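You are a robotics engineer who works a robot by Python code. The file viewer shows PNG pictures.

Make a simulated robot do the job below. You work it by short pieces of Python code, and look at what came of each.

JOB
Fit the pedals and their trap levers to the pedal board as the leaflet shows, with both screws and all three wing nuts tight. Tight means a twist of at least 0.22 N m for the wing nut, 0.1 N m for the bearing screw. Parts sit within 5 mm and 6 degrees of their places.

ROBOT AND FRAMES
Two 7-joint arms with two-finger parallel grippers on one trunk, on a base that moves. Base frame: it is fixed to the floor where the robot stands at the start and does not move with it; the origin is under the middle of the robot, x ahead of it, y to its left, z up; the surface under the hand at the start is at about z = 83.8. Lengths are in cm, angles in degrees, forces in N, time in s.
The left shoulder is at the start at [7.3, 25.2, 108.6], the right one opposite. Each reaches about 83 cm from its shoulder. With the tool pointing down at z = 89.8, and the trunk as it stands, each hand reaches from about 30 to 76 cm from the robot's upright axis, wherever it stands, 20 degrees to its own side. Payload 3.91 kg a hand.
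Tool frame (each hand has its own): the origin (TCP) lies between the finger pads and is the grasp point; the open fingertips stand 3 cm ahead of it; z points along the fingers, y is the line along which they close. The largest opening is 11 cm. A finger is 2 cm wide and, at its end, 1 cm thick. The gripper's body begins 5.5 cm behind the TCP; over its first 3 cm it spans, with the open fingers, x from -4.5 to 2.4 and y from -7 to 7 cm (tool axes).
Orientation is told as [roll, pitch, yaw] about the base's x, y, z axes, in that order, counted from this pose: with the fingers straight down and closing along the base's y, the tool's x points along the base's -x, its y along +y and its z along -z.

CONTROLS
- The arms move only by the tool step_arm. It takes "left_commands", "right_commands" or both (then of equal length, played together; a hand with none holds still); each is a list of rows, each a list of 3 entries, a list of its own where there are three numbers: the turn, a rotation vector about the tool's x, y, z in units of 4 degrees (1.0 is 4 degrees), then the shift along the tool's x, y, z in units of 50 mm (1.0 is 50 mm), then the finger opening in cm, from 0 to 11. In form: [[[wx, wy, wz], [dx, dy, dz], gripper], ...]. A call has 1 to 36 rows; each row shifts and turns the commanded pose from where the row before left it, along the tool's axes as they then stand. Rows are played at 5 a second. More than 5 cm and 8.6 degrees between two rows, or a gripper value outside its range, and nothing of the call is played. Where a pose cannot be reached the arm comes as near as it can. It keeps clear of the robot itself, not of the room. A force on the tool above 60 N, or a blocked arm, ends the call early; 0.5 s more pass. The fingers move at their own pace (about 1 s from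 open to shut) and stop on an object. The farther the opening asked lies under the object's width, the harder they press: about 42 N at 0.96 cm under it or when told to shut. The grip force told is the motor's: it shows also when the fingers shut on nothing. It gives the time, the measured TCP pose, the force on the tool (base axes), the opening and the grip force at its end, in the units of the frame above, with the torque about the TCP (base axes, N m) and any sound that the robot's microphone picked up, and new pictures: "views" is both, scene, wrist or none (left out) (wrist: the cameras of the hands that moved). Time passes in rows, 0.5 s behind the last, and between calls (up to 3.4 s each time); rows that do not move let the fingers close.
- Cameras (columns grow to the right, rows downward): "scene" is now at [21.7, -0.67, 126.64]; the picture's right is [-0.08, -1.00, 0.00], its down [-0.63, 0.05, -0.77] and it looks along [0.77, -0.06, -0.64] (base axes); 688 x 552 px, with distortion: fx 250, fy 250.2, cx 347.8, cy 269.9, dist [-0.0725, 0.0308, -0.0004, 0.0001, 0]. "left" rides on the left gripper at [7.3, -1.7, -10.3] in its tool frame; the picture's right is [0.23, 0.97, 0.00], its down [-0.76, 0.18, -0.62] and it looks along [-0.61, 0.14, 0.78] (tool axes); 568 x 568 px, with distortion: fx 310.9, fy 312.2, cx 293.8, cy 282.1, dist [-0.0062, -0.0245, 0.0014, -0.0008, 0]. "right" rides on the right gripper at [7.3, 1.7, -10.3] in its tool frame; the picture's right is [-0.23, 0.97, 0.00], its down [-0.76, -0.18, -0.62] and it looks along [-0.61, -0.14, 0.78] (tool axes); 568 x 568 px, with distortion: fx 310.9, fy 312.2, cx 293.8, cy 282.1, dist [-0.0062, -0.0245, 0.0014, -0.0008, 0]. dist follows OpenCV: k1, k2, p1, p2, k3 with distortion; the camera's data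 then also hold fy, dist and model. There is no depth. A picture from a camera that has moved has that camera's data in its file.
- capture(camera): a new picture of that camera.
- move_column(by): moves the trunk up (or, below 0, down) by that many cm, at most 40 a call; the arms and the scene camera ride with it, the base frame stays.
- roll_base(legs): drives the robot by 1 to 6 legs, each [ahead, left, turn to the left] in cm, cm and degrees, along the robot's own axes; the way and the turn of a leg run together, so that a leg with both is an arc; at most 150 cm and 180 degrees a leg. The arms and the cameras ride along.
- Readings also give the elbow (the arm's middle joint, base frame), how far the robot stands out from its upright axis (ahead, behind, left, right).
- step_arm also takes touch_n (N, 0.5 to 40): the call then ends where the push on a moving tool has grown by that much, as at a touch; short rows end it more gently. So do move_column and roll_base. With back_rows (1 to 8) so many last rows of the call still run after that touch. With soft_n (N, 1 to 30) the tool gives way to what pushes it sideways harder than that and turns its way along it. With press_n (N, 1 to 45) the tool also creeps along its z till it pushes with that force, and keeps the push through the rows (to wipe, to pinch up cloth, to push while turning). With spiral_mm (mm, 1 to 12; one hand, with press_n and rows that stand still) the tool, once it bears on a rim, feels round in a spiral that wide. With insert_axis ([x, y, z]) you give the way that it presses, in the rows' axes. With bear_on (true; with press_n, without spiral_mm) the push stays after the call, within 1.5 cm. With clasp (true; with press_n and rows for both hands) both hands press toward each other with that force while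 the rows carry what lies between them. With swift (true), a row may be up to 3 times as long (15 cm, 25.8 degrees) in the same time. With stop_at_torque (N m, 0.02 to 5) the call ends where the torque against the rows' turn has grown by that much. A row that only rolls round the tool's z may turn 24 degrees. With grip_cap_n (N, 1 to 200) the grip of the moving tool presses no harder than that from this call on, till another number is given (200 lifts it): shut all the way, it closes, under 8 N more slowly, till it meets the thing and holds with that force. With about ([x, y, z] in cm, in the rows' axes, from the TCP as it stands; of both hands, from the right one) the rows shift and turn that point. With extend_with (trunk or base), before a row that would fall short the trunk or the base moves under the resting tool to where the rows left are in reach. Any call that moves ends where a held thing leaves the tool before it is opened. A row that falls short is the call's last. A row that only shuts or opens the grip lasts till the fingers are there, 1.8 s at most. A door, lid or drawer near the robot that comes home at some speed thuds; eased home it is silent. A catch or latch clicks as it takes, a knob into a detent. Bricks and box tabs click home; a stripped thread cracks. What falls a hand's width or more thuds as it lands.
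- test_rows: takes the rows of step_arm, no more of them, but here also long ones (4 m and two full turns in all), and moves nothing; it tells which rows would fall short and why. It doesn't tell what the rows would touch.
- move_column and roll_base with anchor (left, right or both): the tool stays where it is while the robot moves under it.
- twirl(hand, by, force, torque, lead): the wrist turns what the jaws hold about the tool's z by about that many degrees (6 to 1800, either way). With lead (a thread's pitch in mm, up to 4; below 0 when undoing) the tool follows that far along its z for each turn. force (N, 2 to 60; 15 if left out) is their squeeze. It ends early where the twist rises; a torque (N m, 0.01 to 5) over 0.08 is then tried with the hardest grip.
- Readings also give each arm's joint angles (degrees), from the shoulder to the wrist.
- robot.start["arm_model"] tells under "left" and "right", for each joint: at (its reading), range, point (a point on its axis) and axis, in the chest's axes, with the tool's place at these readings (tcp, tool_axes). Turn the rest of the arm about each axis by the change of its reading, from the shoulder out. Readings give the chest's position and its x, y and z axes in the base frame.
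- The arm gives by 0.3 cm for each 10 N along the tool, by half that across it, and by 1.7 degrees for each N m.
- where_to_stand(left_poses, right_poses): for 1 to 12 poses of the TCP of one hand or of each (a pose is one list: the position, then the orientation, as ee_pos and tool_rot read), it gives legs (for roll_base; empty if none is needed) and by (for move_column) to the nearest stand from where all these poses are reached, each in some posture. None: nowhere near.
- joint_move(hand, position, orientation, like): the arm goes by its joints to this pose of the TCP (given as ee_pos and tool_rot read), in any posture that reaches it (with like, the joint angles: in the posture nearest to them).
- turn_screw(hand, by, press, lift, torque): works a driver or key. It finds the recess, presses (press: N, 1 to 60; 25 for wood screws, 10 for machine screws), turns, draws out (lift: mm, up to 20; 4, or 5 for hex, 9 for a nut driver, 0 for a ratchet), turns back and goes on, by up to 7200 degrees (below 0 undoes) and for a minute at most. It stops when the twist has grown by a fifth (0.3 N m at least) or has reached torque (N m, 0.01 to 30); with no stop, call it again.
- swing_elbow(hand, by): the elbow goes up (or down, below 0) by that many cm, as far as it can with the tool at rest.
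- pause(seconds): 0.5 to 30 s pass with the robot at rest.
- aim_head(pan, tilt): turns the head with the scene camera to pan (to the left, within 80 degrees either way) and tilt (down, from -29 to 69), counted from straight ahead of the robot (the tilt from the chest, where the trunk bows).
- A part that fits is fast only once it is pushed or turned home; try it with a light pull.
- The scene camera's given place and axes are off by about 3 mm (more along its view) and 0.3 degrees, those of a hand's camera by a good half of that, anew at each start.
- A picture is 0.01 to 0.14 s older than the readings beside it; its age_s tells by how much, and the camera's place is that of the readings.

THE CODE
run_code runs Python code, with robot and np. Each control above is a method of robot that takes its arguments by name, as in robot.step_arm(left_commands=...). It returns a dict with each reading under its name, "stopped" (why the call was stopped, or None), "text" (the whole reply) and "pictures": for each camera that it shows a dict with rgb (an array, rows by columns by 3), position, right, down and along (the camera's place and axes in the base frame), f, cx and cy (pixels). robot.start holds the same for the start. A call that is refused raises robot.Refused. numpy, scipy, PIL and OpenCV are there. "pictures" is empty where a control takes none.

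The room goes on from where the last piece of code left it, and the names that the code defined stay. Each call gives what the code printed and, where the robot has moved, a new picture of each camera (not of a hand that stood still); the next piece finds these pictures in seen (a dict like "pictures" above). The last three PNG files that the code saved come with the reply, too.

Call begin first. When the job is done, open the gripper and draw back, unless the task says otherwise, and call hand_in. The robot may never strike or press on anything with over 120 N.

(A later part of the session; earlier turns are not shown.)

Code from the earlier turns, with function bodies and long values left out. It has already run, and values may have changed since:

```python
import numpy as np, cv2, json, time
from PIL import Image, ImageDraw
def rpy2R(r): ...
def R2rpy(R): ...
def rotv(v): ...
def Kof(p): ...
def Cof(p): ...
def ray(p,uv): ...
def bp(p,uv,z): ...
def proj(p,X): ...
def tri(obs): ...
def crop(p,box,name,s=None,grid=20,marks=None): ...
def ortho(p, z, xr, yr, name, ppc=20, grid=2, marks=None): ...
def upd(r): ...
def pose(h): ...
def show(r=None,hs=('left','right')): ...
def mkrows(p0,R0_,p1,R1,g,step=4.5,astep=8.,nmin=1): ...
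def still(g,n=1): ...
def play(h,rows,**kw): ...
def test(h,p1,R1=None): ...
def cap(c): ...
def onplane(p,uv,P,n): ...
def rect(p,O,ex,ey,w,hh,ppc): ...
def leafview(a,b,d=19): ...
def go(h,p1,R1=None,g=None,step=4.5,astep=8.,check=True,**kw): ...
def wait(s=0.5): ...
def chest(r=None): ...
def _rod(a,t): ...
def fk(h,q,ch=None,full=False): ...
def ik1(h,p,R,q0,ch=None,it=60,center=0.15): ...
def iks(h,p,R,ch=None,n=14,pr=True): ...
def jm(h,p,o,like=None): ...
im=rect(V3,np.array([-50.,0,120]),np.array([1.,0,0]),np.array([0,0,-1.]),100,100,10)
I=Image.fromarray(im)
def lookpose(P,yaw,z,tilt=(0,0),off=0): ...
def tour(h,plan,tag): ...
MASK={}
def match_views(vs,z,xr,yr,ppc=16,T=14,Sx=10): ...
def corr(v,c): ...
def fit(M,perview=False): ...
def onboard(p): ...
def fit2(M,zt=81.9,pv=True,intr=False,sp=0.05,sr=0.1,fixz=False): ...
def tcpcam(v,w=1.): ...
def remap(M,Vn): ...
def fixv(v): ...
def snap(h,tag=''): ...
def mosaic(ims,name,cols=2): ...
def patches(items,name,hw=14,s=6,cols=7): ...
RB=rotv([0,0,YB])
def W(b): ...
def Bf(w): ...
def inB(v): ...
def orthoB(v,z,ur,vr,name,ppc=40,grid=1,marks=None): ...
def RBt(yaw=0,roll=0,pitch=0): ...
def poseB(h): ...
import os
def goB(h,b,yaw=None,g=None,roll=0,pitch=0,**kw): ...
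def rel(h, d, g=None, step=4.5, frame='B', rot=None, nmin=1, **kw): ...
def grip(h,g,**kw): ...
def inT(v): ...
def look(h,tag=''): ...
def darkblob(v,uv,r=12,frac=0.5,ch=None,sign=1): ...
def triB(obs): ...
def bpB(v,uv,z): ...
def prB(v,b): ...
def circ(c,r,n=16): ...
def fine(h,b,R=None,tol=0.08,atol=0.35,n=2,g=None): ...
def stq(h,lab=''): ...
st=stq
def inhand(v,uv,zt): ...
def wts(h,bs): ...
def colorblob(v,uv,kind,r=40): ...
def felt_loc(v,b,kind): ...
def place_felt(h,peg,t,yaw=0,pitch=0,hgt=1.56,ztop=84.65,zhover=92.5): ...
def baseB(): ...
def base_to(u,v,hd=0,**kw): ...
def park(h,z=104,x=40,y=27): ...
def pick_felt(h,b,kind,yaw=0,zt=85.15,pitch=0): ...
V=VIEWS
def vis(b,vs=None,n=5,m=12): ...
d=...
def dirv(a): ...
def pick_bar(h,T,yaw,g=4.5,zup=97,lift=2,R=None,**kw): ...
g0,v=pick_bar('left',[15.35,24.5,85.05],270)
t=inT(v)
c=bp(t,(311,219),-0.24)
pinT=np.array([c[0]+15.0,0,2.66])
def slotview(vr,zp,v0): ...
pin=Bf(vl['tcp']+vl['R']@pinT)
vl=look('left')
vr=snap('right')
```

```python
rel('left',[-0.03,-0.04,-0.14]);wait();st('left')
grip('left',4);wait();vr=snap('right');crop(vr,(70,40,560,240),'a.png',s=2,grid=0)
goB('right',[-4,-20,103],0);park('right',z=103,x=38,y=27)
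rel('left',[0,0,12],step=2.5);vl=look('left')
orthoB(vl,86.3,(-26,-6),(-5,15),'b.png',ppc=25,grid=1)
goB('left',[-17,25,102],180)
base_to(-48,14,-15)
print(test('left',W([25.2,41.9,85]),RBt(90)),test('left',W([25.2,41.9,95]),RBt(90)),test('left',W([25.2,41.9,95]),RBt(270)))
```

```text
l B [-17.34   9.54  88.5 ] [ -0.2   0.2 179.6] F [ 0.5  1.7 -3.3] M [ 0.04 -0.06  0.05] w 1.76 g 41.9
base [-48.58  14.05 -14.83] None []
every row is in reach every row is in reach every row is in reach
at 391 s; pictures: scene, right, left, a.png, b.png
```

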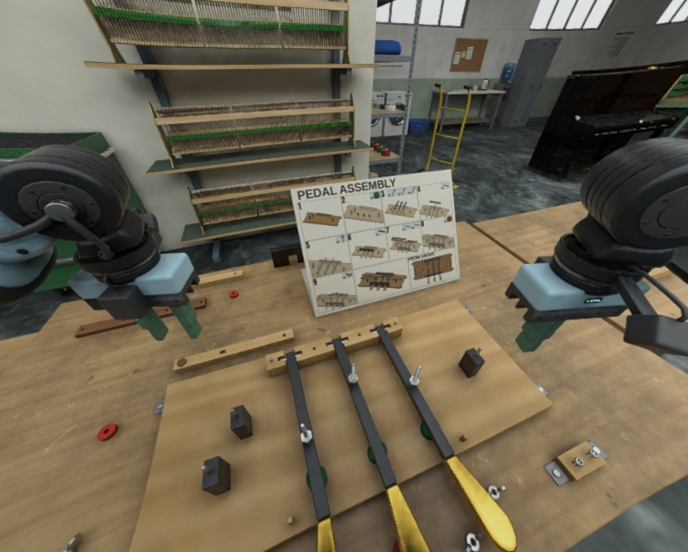

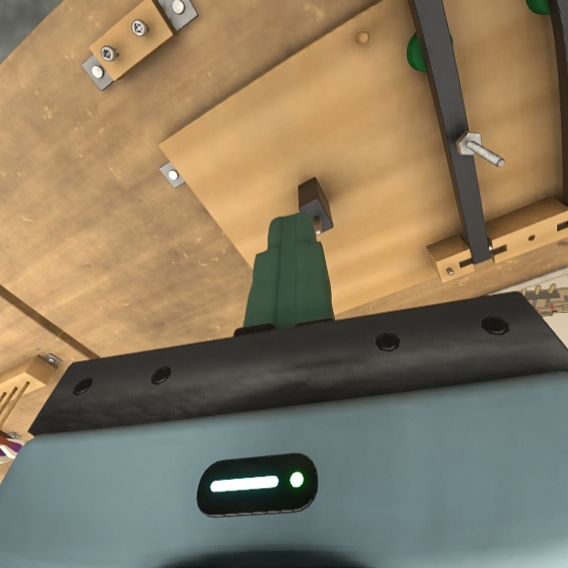

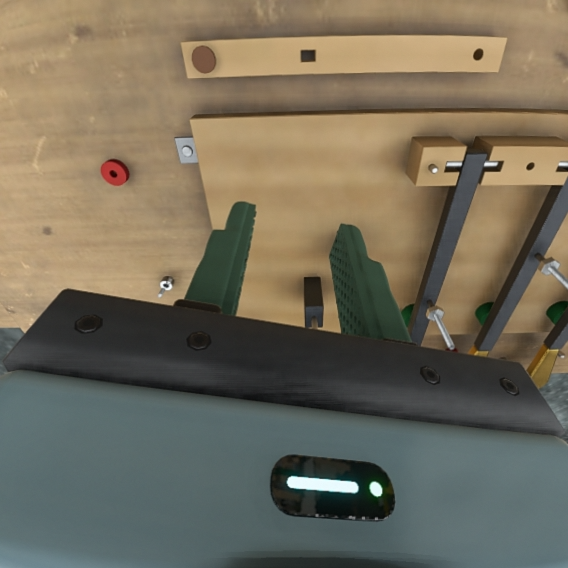

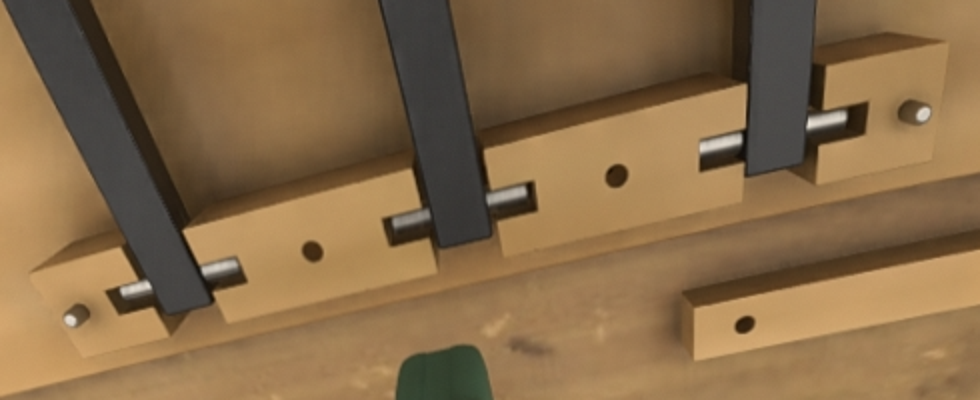

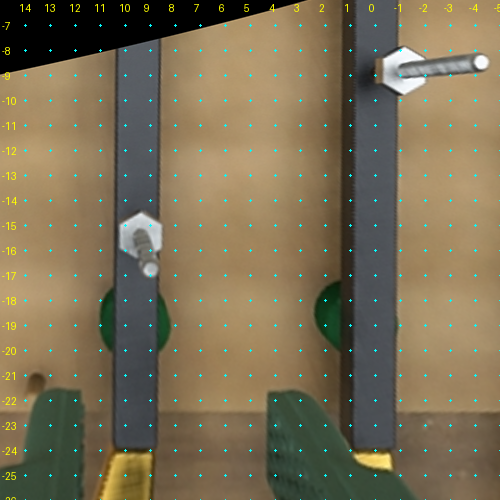

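```python
goB('left',[10,40,99],90);goB('left',[25,36,95],90,g=11);va=look('left')
goB('left',[25,46,93],90);vb=look('left')
HC=[]
for vv in (28.9,37.1,46.6,54.8):
    obs=[]
    for o in (va,vb,V[46]):
        q=prB(o,[25.25,vv,82.8])
        if 15<q[0]<553 and 15<q[1]<553 and MASK['left'][int(q[1]),int(q[0])]: obs.append((o,darkblob(o,q,r=9 if o is V[46] else 14)[0]))
    print(vv,triB(obs) if len(obs)>1 else None,[bpB(o,a,82.8) for o,a in obs])
orthoB(vb,82.8,(21,37),(36,58),'a.png',ppc=40,grid=1)
```

```text
28.9 (array([25.16, 28.95, 82.88]), [[0.3, -0.6], [0.4, 0.1]]) [array([25.16, 28.98, 82.8 ]), array([25.23, 28.89, 82.8 ])]
37.1 (array([25.15, 37.14, 82.88]), [[0.3, -0.5], [0.3, 0.2]]) [array([25.15, 37.21, 82.8 ]), array([25.2, 37.1, 82.8])]
46.6 (array([25.16, 46.59, 82.86]), [[-0.2, -0.5], [0.5, 0.2], [0.2, 0.3]]) [array([25.13, 46.69, 82.8 ]), array([25.18, 46.6 , 82.8 ]), array([25.18, 46.58, 82.8 ])]
54.8 (array([25.17, 54.81, 82.78]), [[-0.0, 0.2], [-0.1, -0.1]]) [array([25.17, 54.78, 82.8 ]), array([25.16, 54.81, 82.8 ])]
at 397 s; pictures: scene, left, a.png
```

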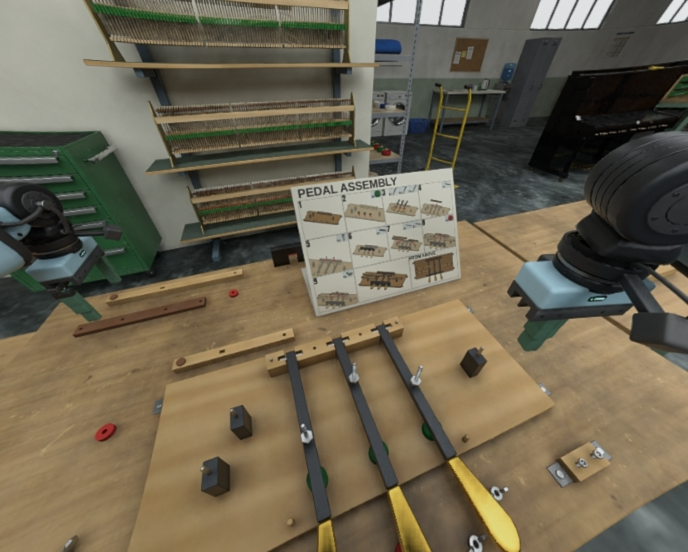

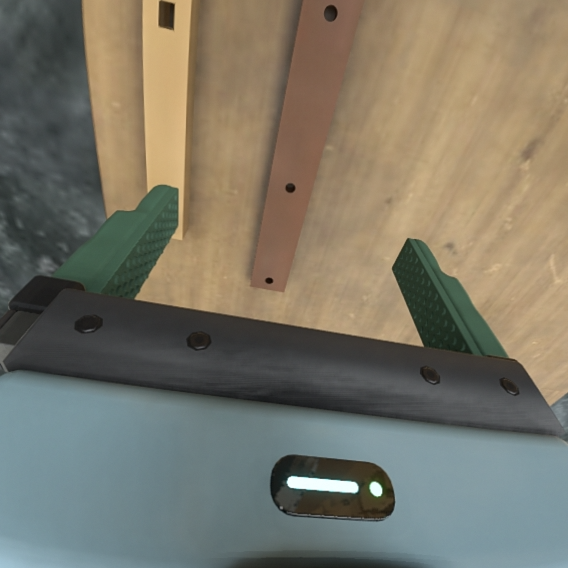

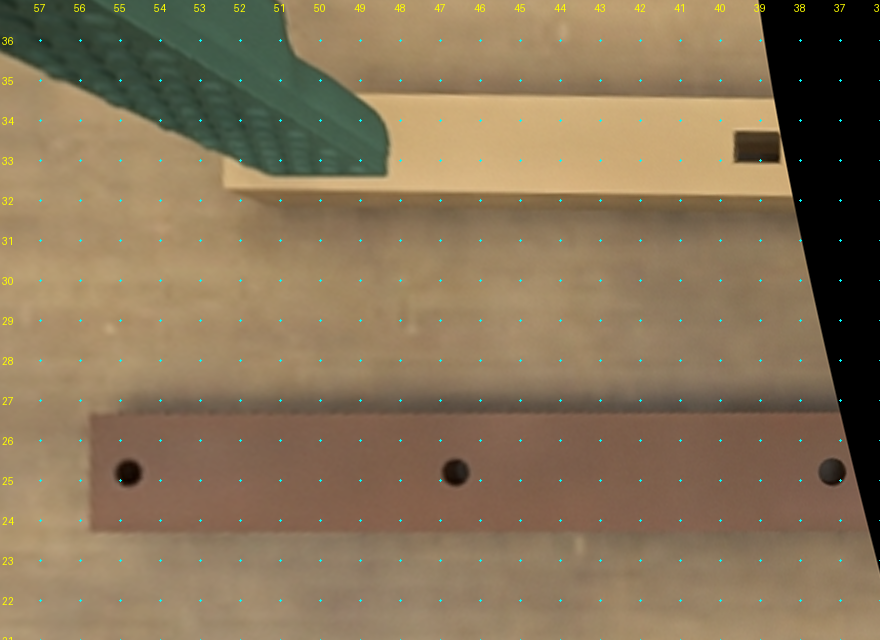

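```python
g0,v=pick_bar('left',[25.16,41.87,85.08],90,g=5.2,zup=92)
zt=Bf(g0['tcp'])[2]-82.83
def capholes(v,zt):
    t=inT(v);out=[]
    for x in(4.75,-4.75):
        a,d=darkblob(v,proj(t,[x,0,zt]),r=16 if x>0 else 10);out.append(bp(t,a,zt))
    return out
print(zt,capholes(g0,zt),capholes(v,zt))
```

```text
[25.03 41.79 85.  ] [25.16 41.87 85.08]
 l B [24.98 41.78 84.97] [ 0.3 -0.1 90.1] F [-0.  -0.9 -0.6] M [ 0.01  0.   -0.01] w 5.25 g 0.0
grip l B [25.   41.8  85.19] [-0.2  0.1 89.9] F [-0.4  0.8  2.9] M [ 0.02 -0.04 -0.01] w 2.92 g 41.4
lift l B [25.11 41.96 87.05] [-0.1  0.1 90. ] F [-0.5 -0.6 -0.9] M [0.01 0.   0.01] w 2.92 g 41.9
2.3298600653255903 [array([4.69, 0.01, 2.33]), array([-4.69, -0.01,  2.33])] [array([4.68, 0.01, 2.33]), array([-4.69, -0.01,  2.33])]
at 406 s; pictures: scene, left
```

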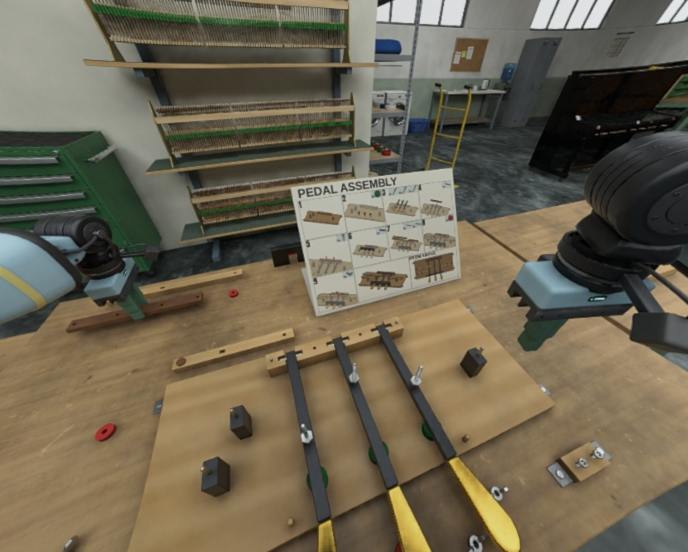

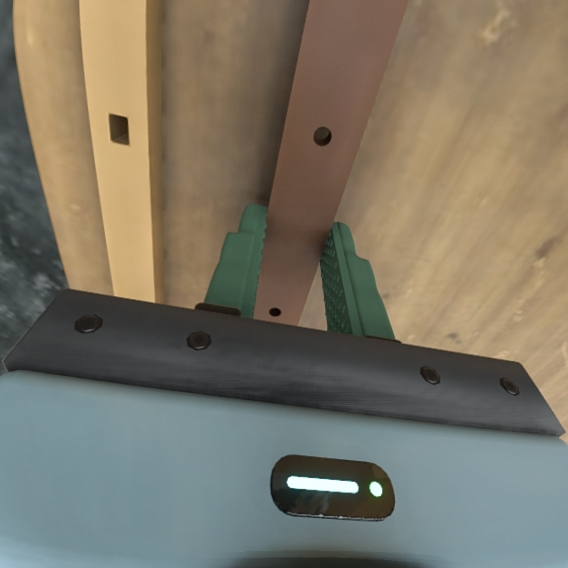

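```python
capT=np.array([-0.06,0,2.45])
rel('left',[-2,0,12],step=2.5);goB('left',[2,35,100],90,step=3)
base_to(-56,-8,0)
goB('left',[0,-0.06,99],90,step=3);goB('left',[0,-0.06,91.8],90,step=2.5)
vl=fine('left',[0,-0.06,91.5],RBt(90),atol=0.15,n=3)
print([Bf(vl['tcp']+vl['R']@(capT+[x,0,0])) for x in(13,-13)])
goB('right',[2,-30,102],0,g=0);goB('right',[4,-24,95],0);vr=look('right')
zc=Bf(vl['tcp'])[2]-capT[2]
for vv in(-13,-4.75):
    q=prB(vr,[0,vv,zc]);print(q)
    if q[0]<555: print(bpB(vr,darkblob(vr,q,r=12)[0],zc))
orthoB(vr,zc,(-4,4),(-16,-6),'a.png',ppc=70,grid=1,marks=[(0,-13)])
```

```text
base [-55.82  -7.94   0.17] None []
[array([ -0.12, -12.89,  89.08]), array([ 0.02, 13.11, 89.07])]
[512.3  78.2]
[ -0.09 -12.9   89.07]
[644.58  74.2 ]
at 423 s; pictures: scene, right, left, a.png
```

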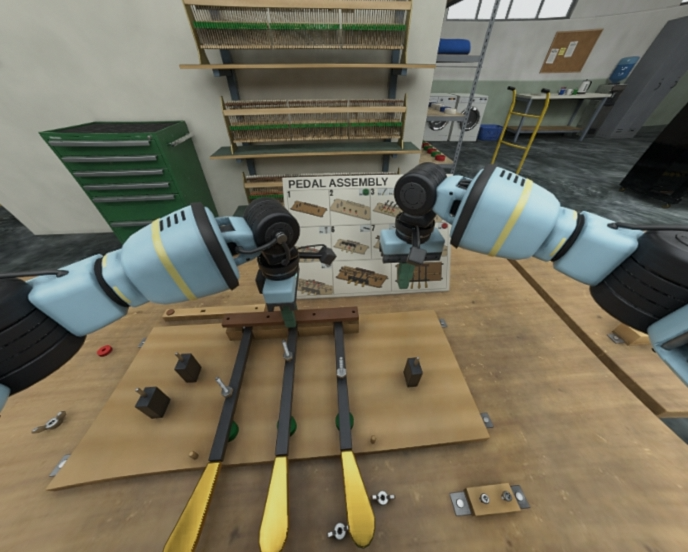

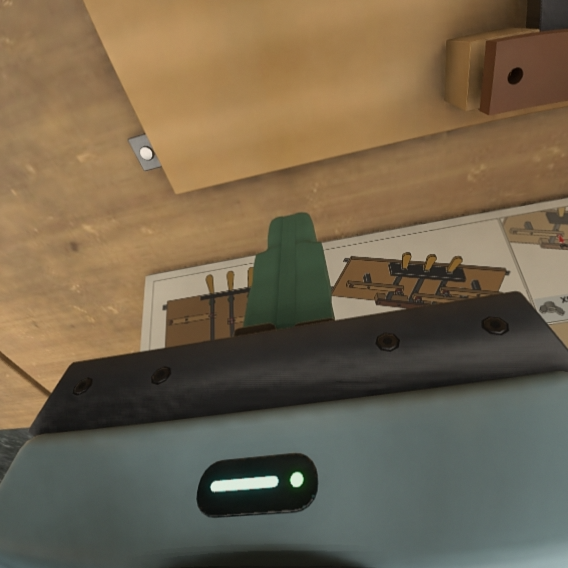

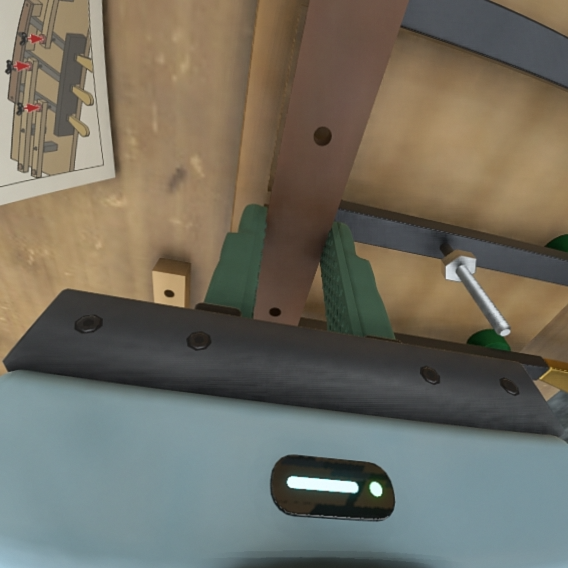

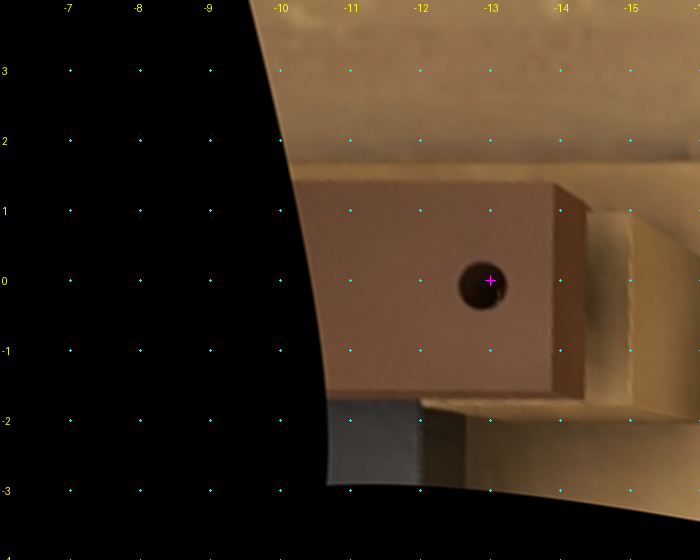

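```python
rel('left',[0.04,-0.1,-0.25],rot=[0,0,0.26]);vl=look('left')
print([Bf(vl['tcp']+vl['R']@(capT+[x,0,0])) for x in(13,-13)])
rel('left',[0,0,-1.2],step=0.1,touch_n=5);vl=look('left');st('left')
print([Bf(vl['tcp']+vl['R']@(capT+[x,0,0])) for x in(13,-13)])
vr=snap('right');crop(vr,(430,10,568,130),'a.png',s=5,grid=0)
```

```text
[array([  0.04, -13.09,  88.8 ]), array([-0.05, 12.91, 88.75])]
 l B [ 0.02 -0.04 90.14] [ 0.1  0.  90.2] F [-0.5  0.3  2.7] M [ 0.01 -0.08 -0.06] w 2.92 g 41.9
[array([ -0.  , -13.01,  87.69]), array([-0.09, 12.99, 87.68])]
at 427 s; pictures: scene, left, a.png
```

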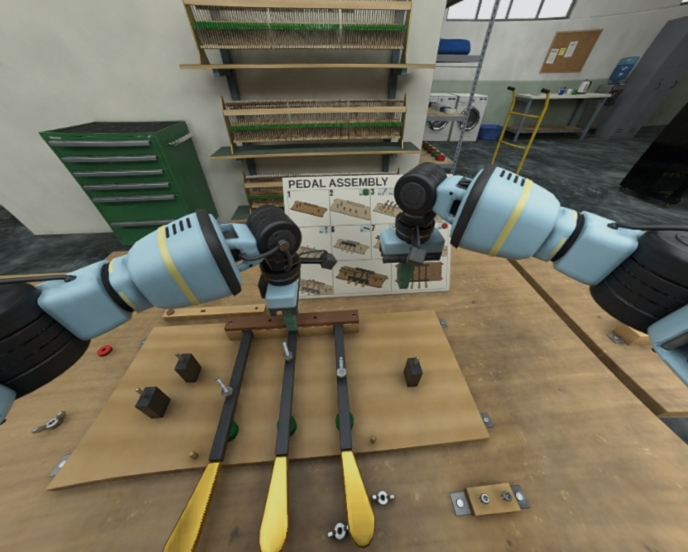

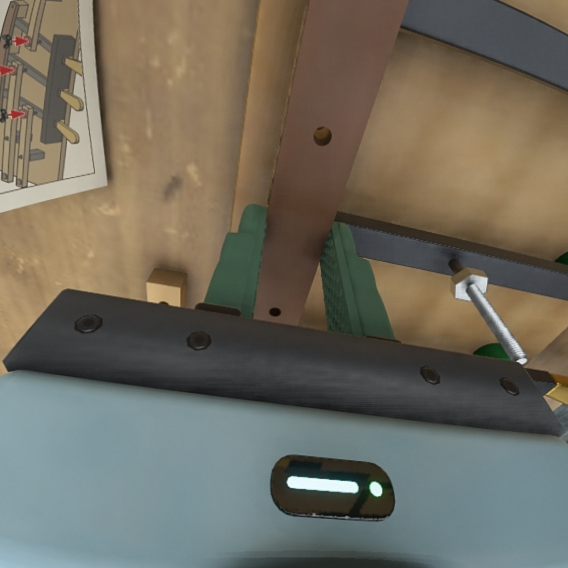

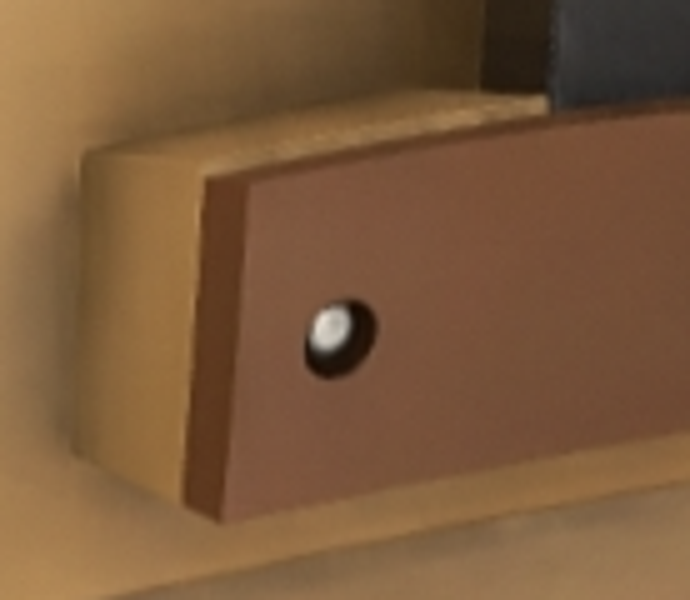

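```python
grip('left',5);rel('left',[0,0,8],step=2)
goB('left',[0,16,98],90);vl=look('left');orthoB(vl,87.8,(-3,3),(3,16),'a.png',ppc=60,grid=1)
goB('left',[-8,22,102],0)
goB('right',[-10,-30,100],0)
base_to(-65,-8,0)
ids=[]
for b,yaw in [([-27,-28,94],0),([-29.5,-28,93],90)]:
    goB('right',b,yaw,g=11);ids.append(look('right')['id'])
print(ids)
mosaic([crop(V[i],(190,60,390,260),None,s=3) for i in ids],'b.png')
```

```text
base [-64.49  -8.38  -0.03] None []
[142, 143]
at 442 s; pictures: scene, right, left, a.png, b.png
```

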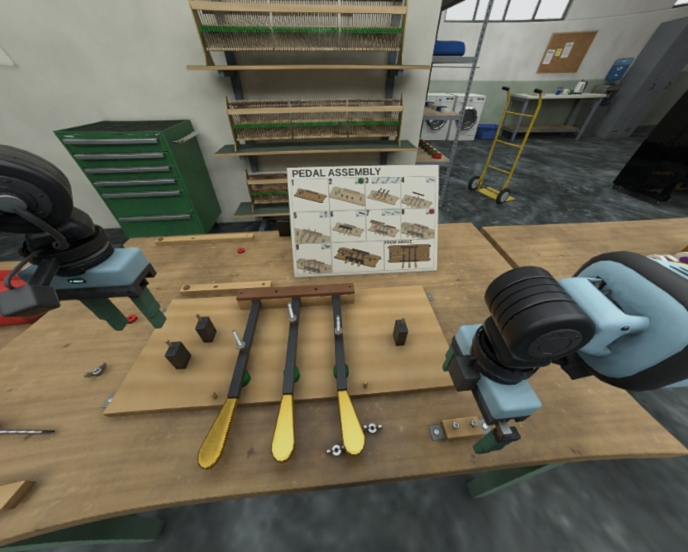

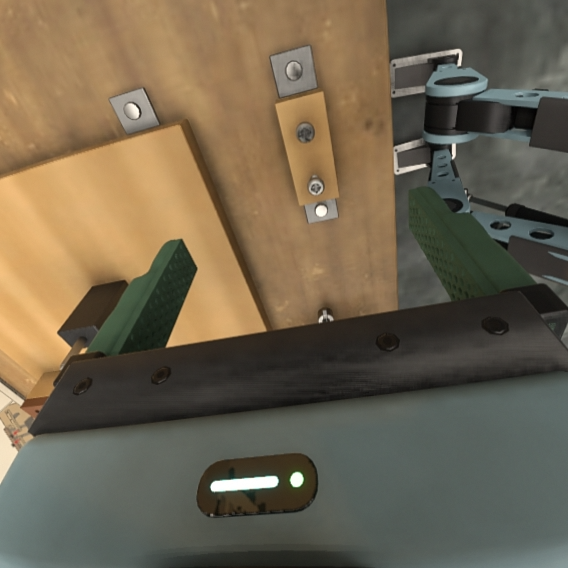

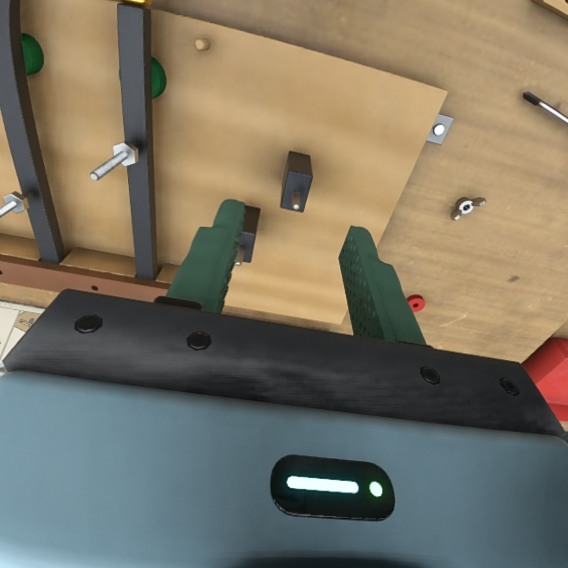

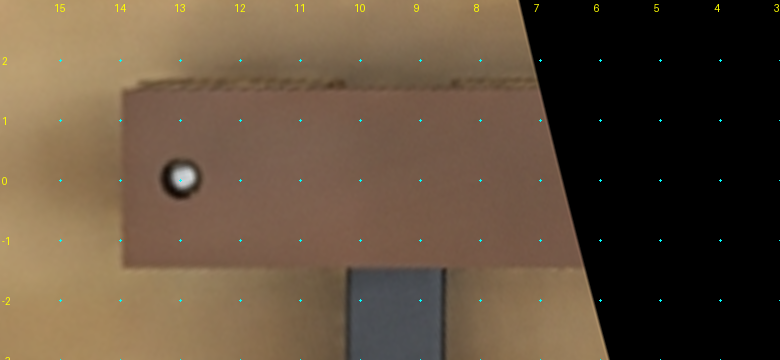

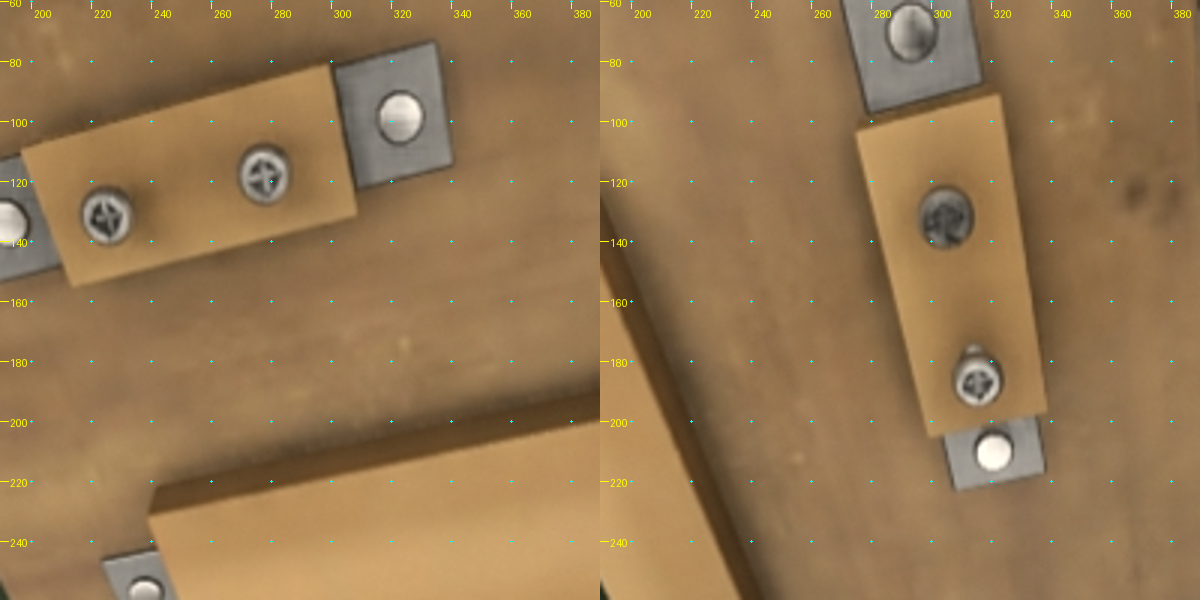

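```python
a,b=V[142],V[143]
s1,e=triB([(a,(277.8,118.3)),(b,(315.5,187.3))]);print(s1,e)
s2,e=triB([(a,(225,132)),(b,(304.7,132.7))]);print(s2,e)
print(triB([(a,(299.3,80.7)),(b,(338.5,197))]),triB([(a,(213.7,155.3)),(b,(274.5,103))]))
goB('right',[-31,-28,95],0);goB('right',[-30,-28.5,91],0,pitch=-30);v=look('right');vs=v
im=rect(v,W([s1[0],-25,87]),RB@[0,-1,0],np.array([0,0,-1.]),7,6,120)
I=Image.fromarray(im);d=ImageDraw.Draw(I)
for z in np.arange(81.5,87,0.5): d.line([0,(87-z)*120,30,(87-z)*120],fill=(255,255,0));d.text((32,(87-z)*120-5),str(z))
I.save('a.png')
```

```text
[-30.92 -27.98  84.95] [[-0.4, -0.7], [-0.6, 0.4]]
[-30.92 -31.16  84.91] [[-0.4, -0.6], [-0.6, 0.4]]
(array([-32.28, -26.41,  83.57]), [[-0.3, -0.6], [-0.4, 0.2]]) (array([-29.55, -32.73,  83.54]), [[-0.5, -0.7], [-0.8, 0.5]])
Traceback (most recent call last):
  File "code72", line 6, in <module>
    goB('right',[-31,-28,95],0);goB('right',[-30,-28.5,91],0,pitch=-30);v=look('right');vs=v
                                ~~~^^^^^^^^^^^^^^^^^^^^^^^^^^^^^^^^^^^^
RuntimeError: right hand would fall short: row 2, 3, 4 (row 2: joint 4 at its end (1 is at the shoulder); short by 1.0 cm and 7.0 degrees; the last pose is in reach with the trunk moved by 10.0 cm; with extend_with the robot looks for a place from which the rows are in reach)
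at 445 s; pictures: scene, right
```

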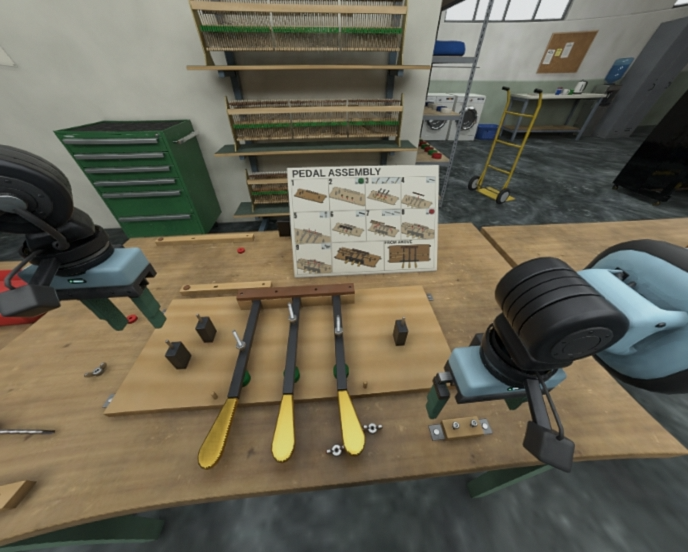

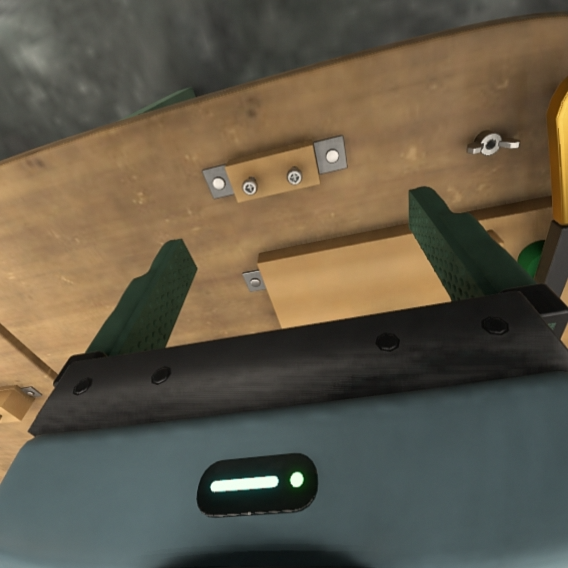

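```python
goB('right',[-29,-32,95],75);goB('right',[-29,-31.5,90.5],75,pitch=-35);v=look('right');vs=v
def side(v,O,ex,w,z0,z1,name,ppc=120):
    im=rect(v,W([O[0],O[1],z1]),RB@np.array(ex,float),np.array([0,0,-1.]),w,z1-z0,ppc)
    I=Image.fromarray(im);d=ImageDraw.Draw(I)
    for z in np.arange(np.ceil(z0*2)/2,z1,0.5): d.line([0,(z1-z)*ppc,20,(z1-z)*ppc],fill=(255,255,0));d.text((22,(z1-z)*ppc-5),str(z),fill=(255,255,0))
    for k in range(int(w)+1): d.line([k*ppc,0,k*ppc,12],fill=(255,255,0))
    if name:I.save(name)
    return I
side(v,[s2[0]-2,s2[1]],[1,0,0],4,82,86.5,'a.png')
```

```text
at 450 s; pictures: scene, right, a.png
```

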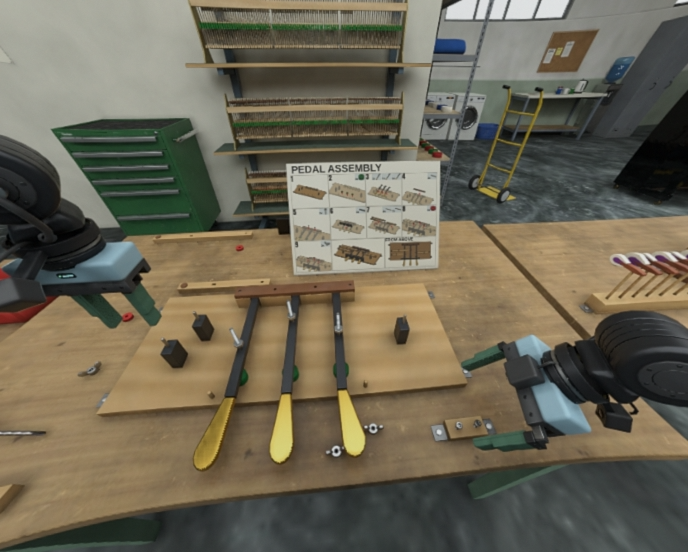

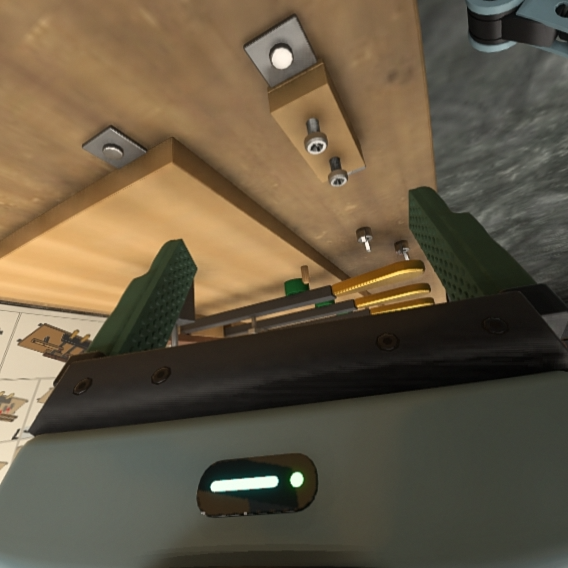

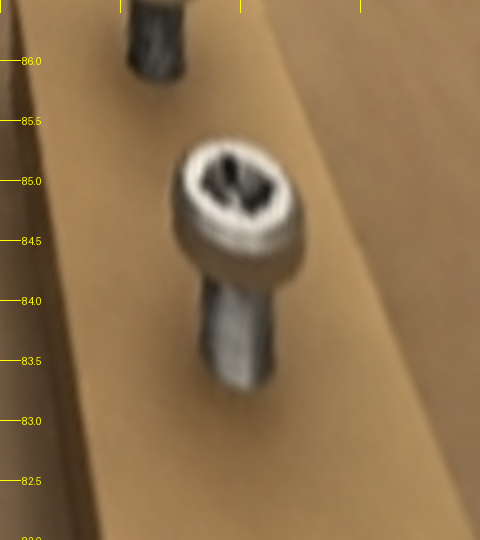

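```python
goB('right',[-30,-29,95],75,pitch=0);goB('right',[-30.9,-28,92],0,g=2.4)
def headpos(v,b,r=0.55):
    # centre of a round head seen on a plain ground, by fitting its top in the top view
    im=orthoB(v,b[2],(b[0]-1.5,b[0]+1.5),(b[1]-1.5,b[1]+1.5),'t.png',ppc=130,grid=0.5,marks=circ(b,0.46,8).tolist()+[b]);I=Image.open('t.png').copy();os.remove('t.png');return I
sA=np.array([-30.92,-27.98,84.97])
goB('right',[sA[0],sA[1],89],0,step=1.5);v=fine('right',[sA[0],sA[1],88.6],RBt(0));I1=headpos(v,sA)
rel('right',[0,0,-1.1],step=0.4);v=fine('right',[sA[0],sA[1],87.4],RBt(0),tol=0.06,n=3);I2=headpos(v,sA);print(Bf(v['tcp']));st('right')
mosaic([I1,I2],'a.png')
```

```text
[-30.92 -28.02  87.38]
 r B [-30.95 -27.97  87.4 ] [-0.1  0.  -0.1] F [0.7 0.1 0.2] M [-0.03 -0.    0.02] w 2.41 g 0.1
at 459 s; pictures: scene, right, a.png
```

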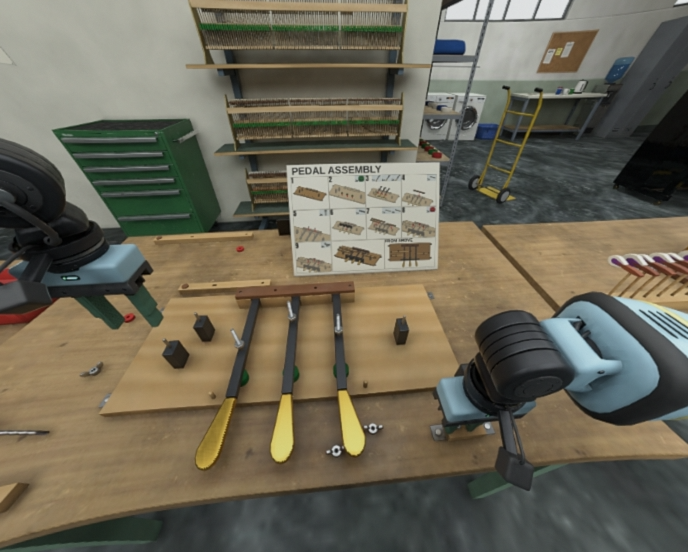

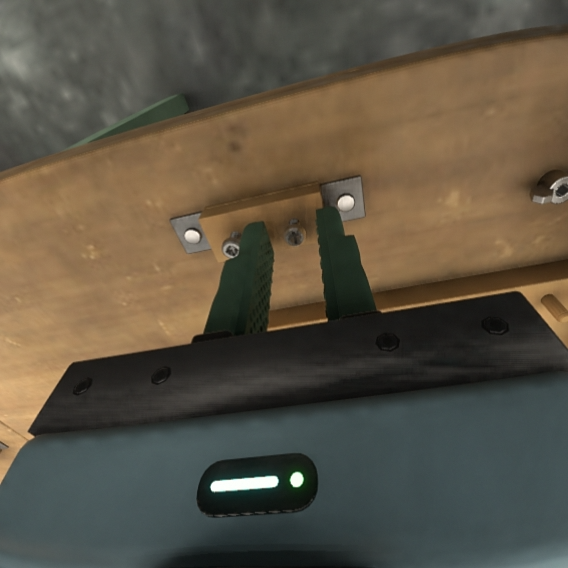

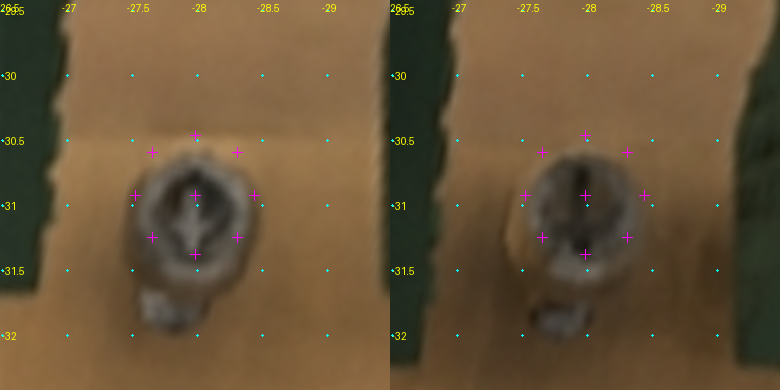

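```python
rel('right',[-0.07,0.03,0])
grip('right',0,grip_cap_n=30);g0=look('right');st('right','grip')
rel('right',[0,0,3],step=0.3,touch_n=8);v=look('right');st('right','lift')
rel('right',[0,0,4],step=2);v=look('right')
t=inT(v);print(Bf(g0['tcp']))
crop(v,(265,185,325,260),'a.png',s=10,grid=10,marks=proj(t,[[0,0,2.43],[0,0,4],[0,0,5],[0,0,6]]))
```

```text
grip r B [-30.99 -28.02  87.43] [-0.1  0.  -0.1] F [ 0.2  0.8 -0.4] M [-0.01 -0.03 -0.01] w 1.01 g 26.1
lift r B [-31.03 -27.94  90.38] [ 0.  -0.1 -0. ] F [-0.5 -0.1 -0.2] M [ 0.01 -0.04  0.  ] w 1.01 g 25.9
[-31.03 -28.02  87.38]
at 465 s; pictures: scene, right, a.png
```

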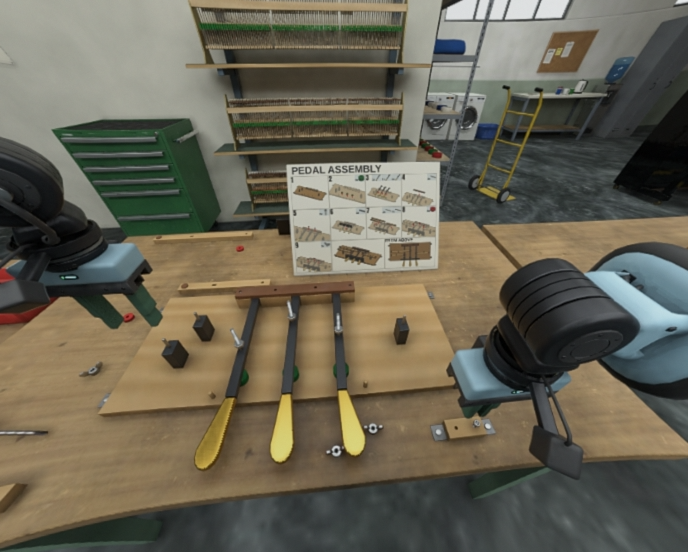

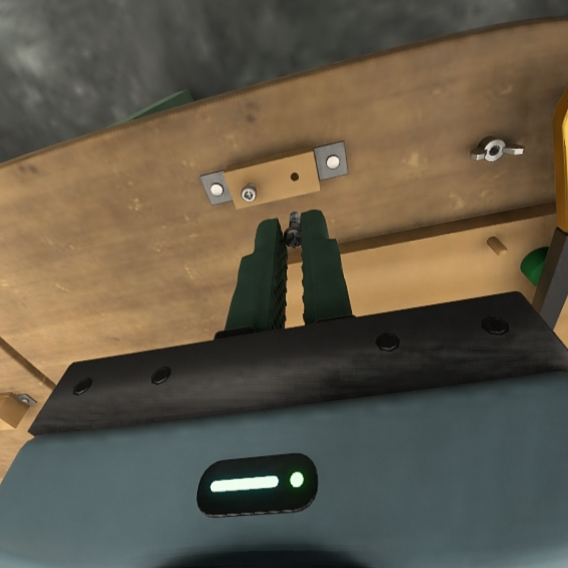

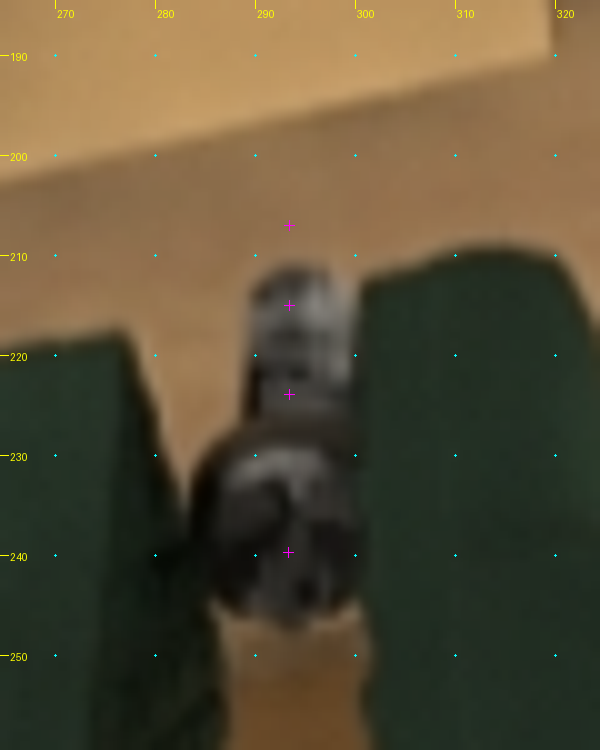

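```python
goB('right',[-28,-28,100],0)
goB('left',[-14,26,102],0,g=0)
base_to(-57,-6,0)
goB('right',[0,4.75,100],0);goB('right',[0,4.75,94],0,step=2);vr=fine('right',[0,4.75,93.6],RBt(0),tol=0.06)
goB('left',[4,22,100],0,roll=-20);goB('left',[4,17,92],0,roll=-40,step=2.5);vl=look('left')
print(Bf(vr['tcp']),Bf(vl['position']))
I1=side(vl,[-2,4.75],[1,0,0],4,86.5,92,None,ppc=110)
I2=crop(vr,(265,185,325,260),None,s=8,grid=10,marks=[prB(vr,[0,4.75,87.8])])
mosaic([I1,I2],'a.png')
print(bpB(vl,darkblob(vl,prB(vl,[0,4.75,87.8]),r=10)[0],87.8))
```

```text
off left [-0.3   0.02  0.09] 0.4
base [-57.03  -5.86   0.17] None []
Traceback (most recent call last):
  File "code76", line 5, in <module>
    goB('right',[0,4.75,100],0);goB('right',[0,4.75,94],0,step=2);vr=fine('right',[0,4.75,93.6],RBt(0),tol=0.06)
    ~~~^^^^^^^^^^^^^^^^^^^^^^^^
RuntimeError: right hand would fall short: row 9 (row 9: the arm would meet the robot's body; short by 0.4 cm and 0.0 degrees; no clear posture reaches the last pose from here; it does with the base 10.0 cm ahead and 0.0 to the left; it does with the tool turned by [15.0, -1.0, 0.0] degrees about the base axes; with extend_with the robot looks for a place from which the rows are in reach)
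at 469 s; pictures: scene, right, left
```

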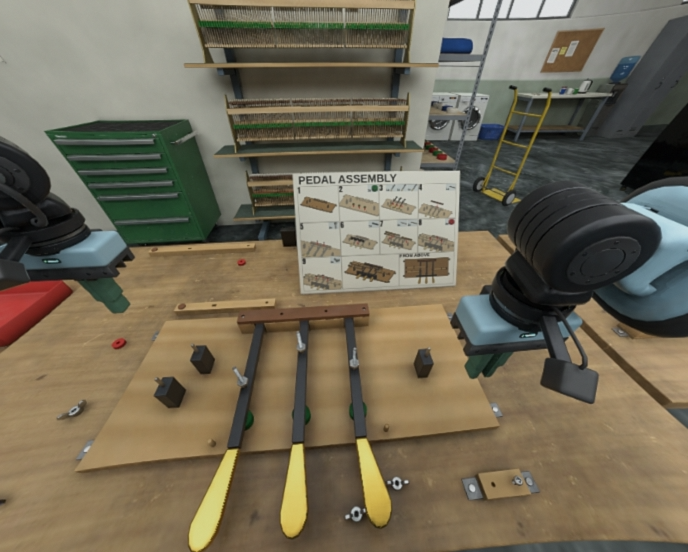

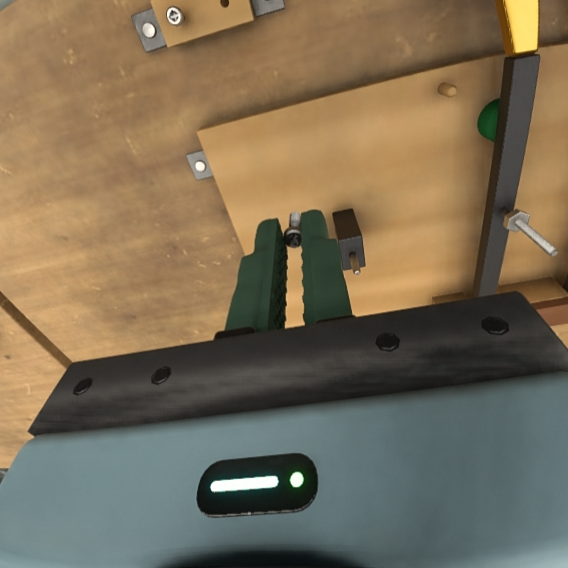

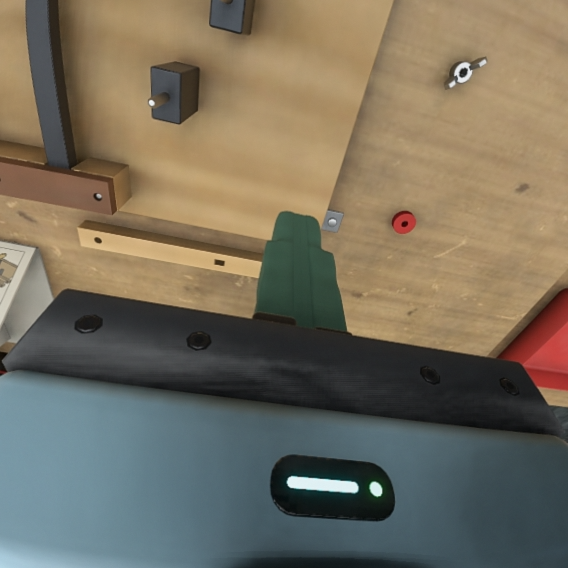

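```python
base_to(-55,7,0)
goB('right',[0,4.75,100],0);goB('right',[0,4.75,94],0,step=2);vr=fine('right',[0,4.75,93.6],RBt(0),tol=0.06)
goB('left',[4,24,100],0,roll=-20);goB('left',[4,17,92],0,roll=-40,step=2.5);vl=look('left')
print(Bf(vr['tcp']),Bf(vl['position']))
I1=side(vl,[-2,4.75],[1,0,0],4,86.5,92,None,ppc=110)
I2=crop(vr,(265,185,325,260),None,s=8,grid=10,marks=[prB(vr,[0,4.75,87.8])])
mosaic([I1,I2],'a.png')
print(bpB(vl,darkblob(vl,prB(vl,[0,4.75,87.8]),r=10)[0],87.8))
```

```text
base [-55.28   6.84   0.17] None []
[-0.    4.85 93.64] [ -3.41  22.24 101.05]
[ 0.    4.67 87.8 ]
at 479 s; pictures: scene, right, left, a.png
```

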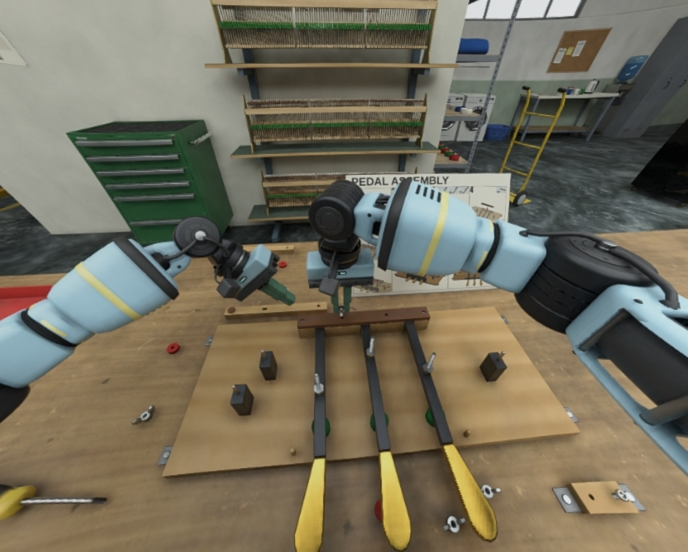

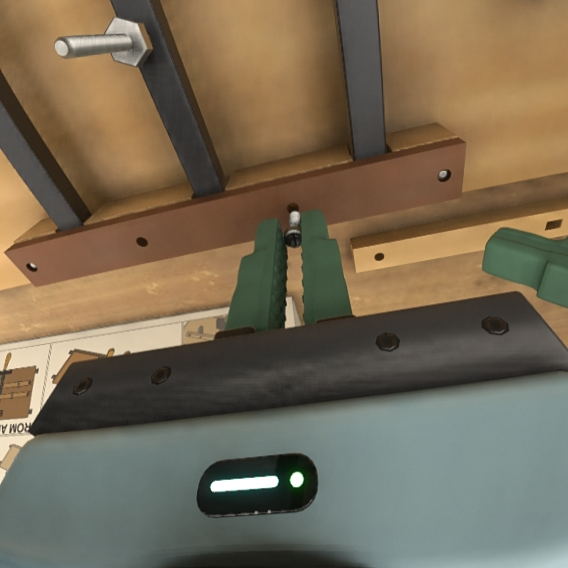

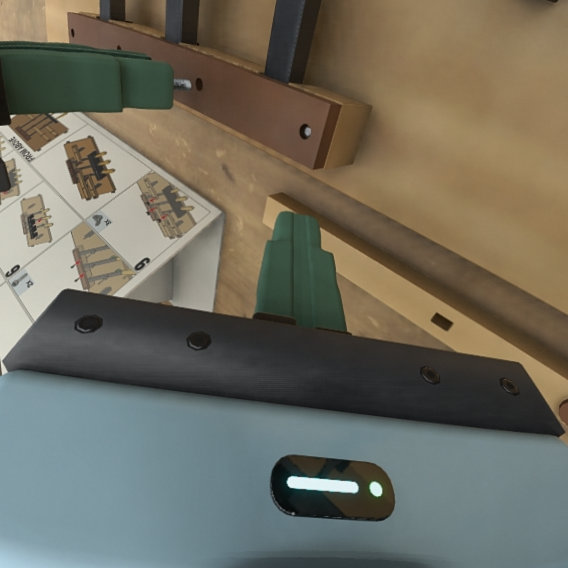

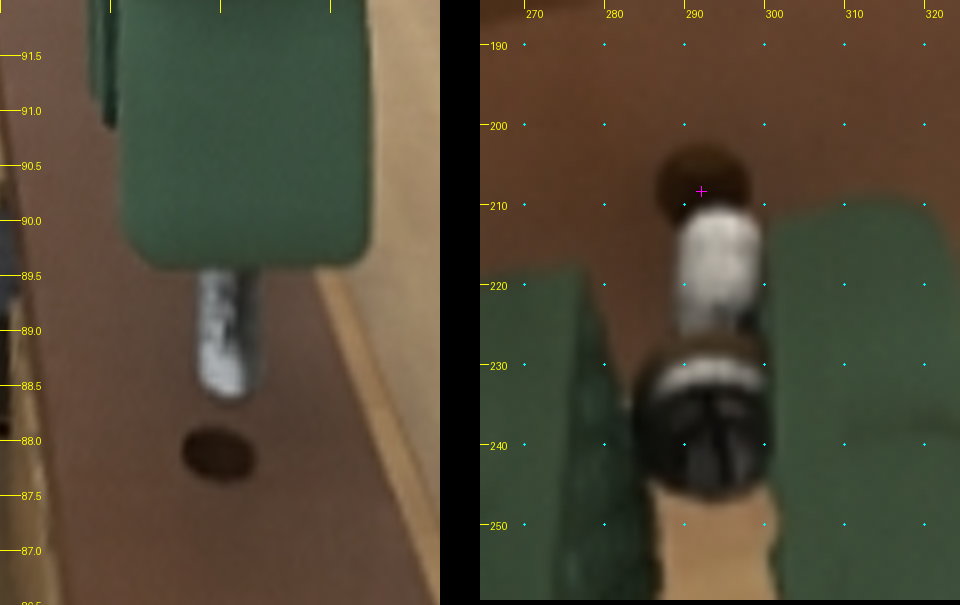

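```python
rel('right',[-0.06,-0.13,-0.4]);vr=look('right');vl=snap('left')
I1=side(vl,[-2,4.75],[1,0,0],4,86.5,91,None,ppc=100);I2=crop(vr,(265,185,325,260),None,s=6,grid=10,marks=[prB(vr,[0,4.75,87.8])])
rel('right',[0,0,-2.0],step=0.1,touch_n=4);vr=look('right');st('right');vl=snap('left');print(Bf(vr['tcp']))
I3=side(vl,[-2,4.75],[1,0,0],4,86.5,91,None,ppc=100)
mosaic([I1,I2,I3],'a.png',3)
```

```text
r B [ 0.01  4.78 91.33] [-0.2 -0.2 -0. ] F [1.2 0.8 1.5] M [ 0.02 -0.04 -0.01] w 1.01 g 25.9
[-0.01  4.78 91.37]
at 485 s; pictures: scene, right, a.png
```

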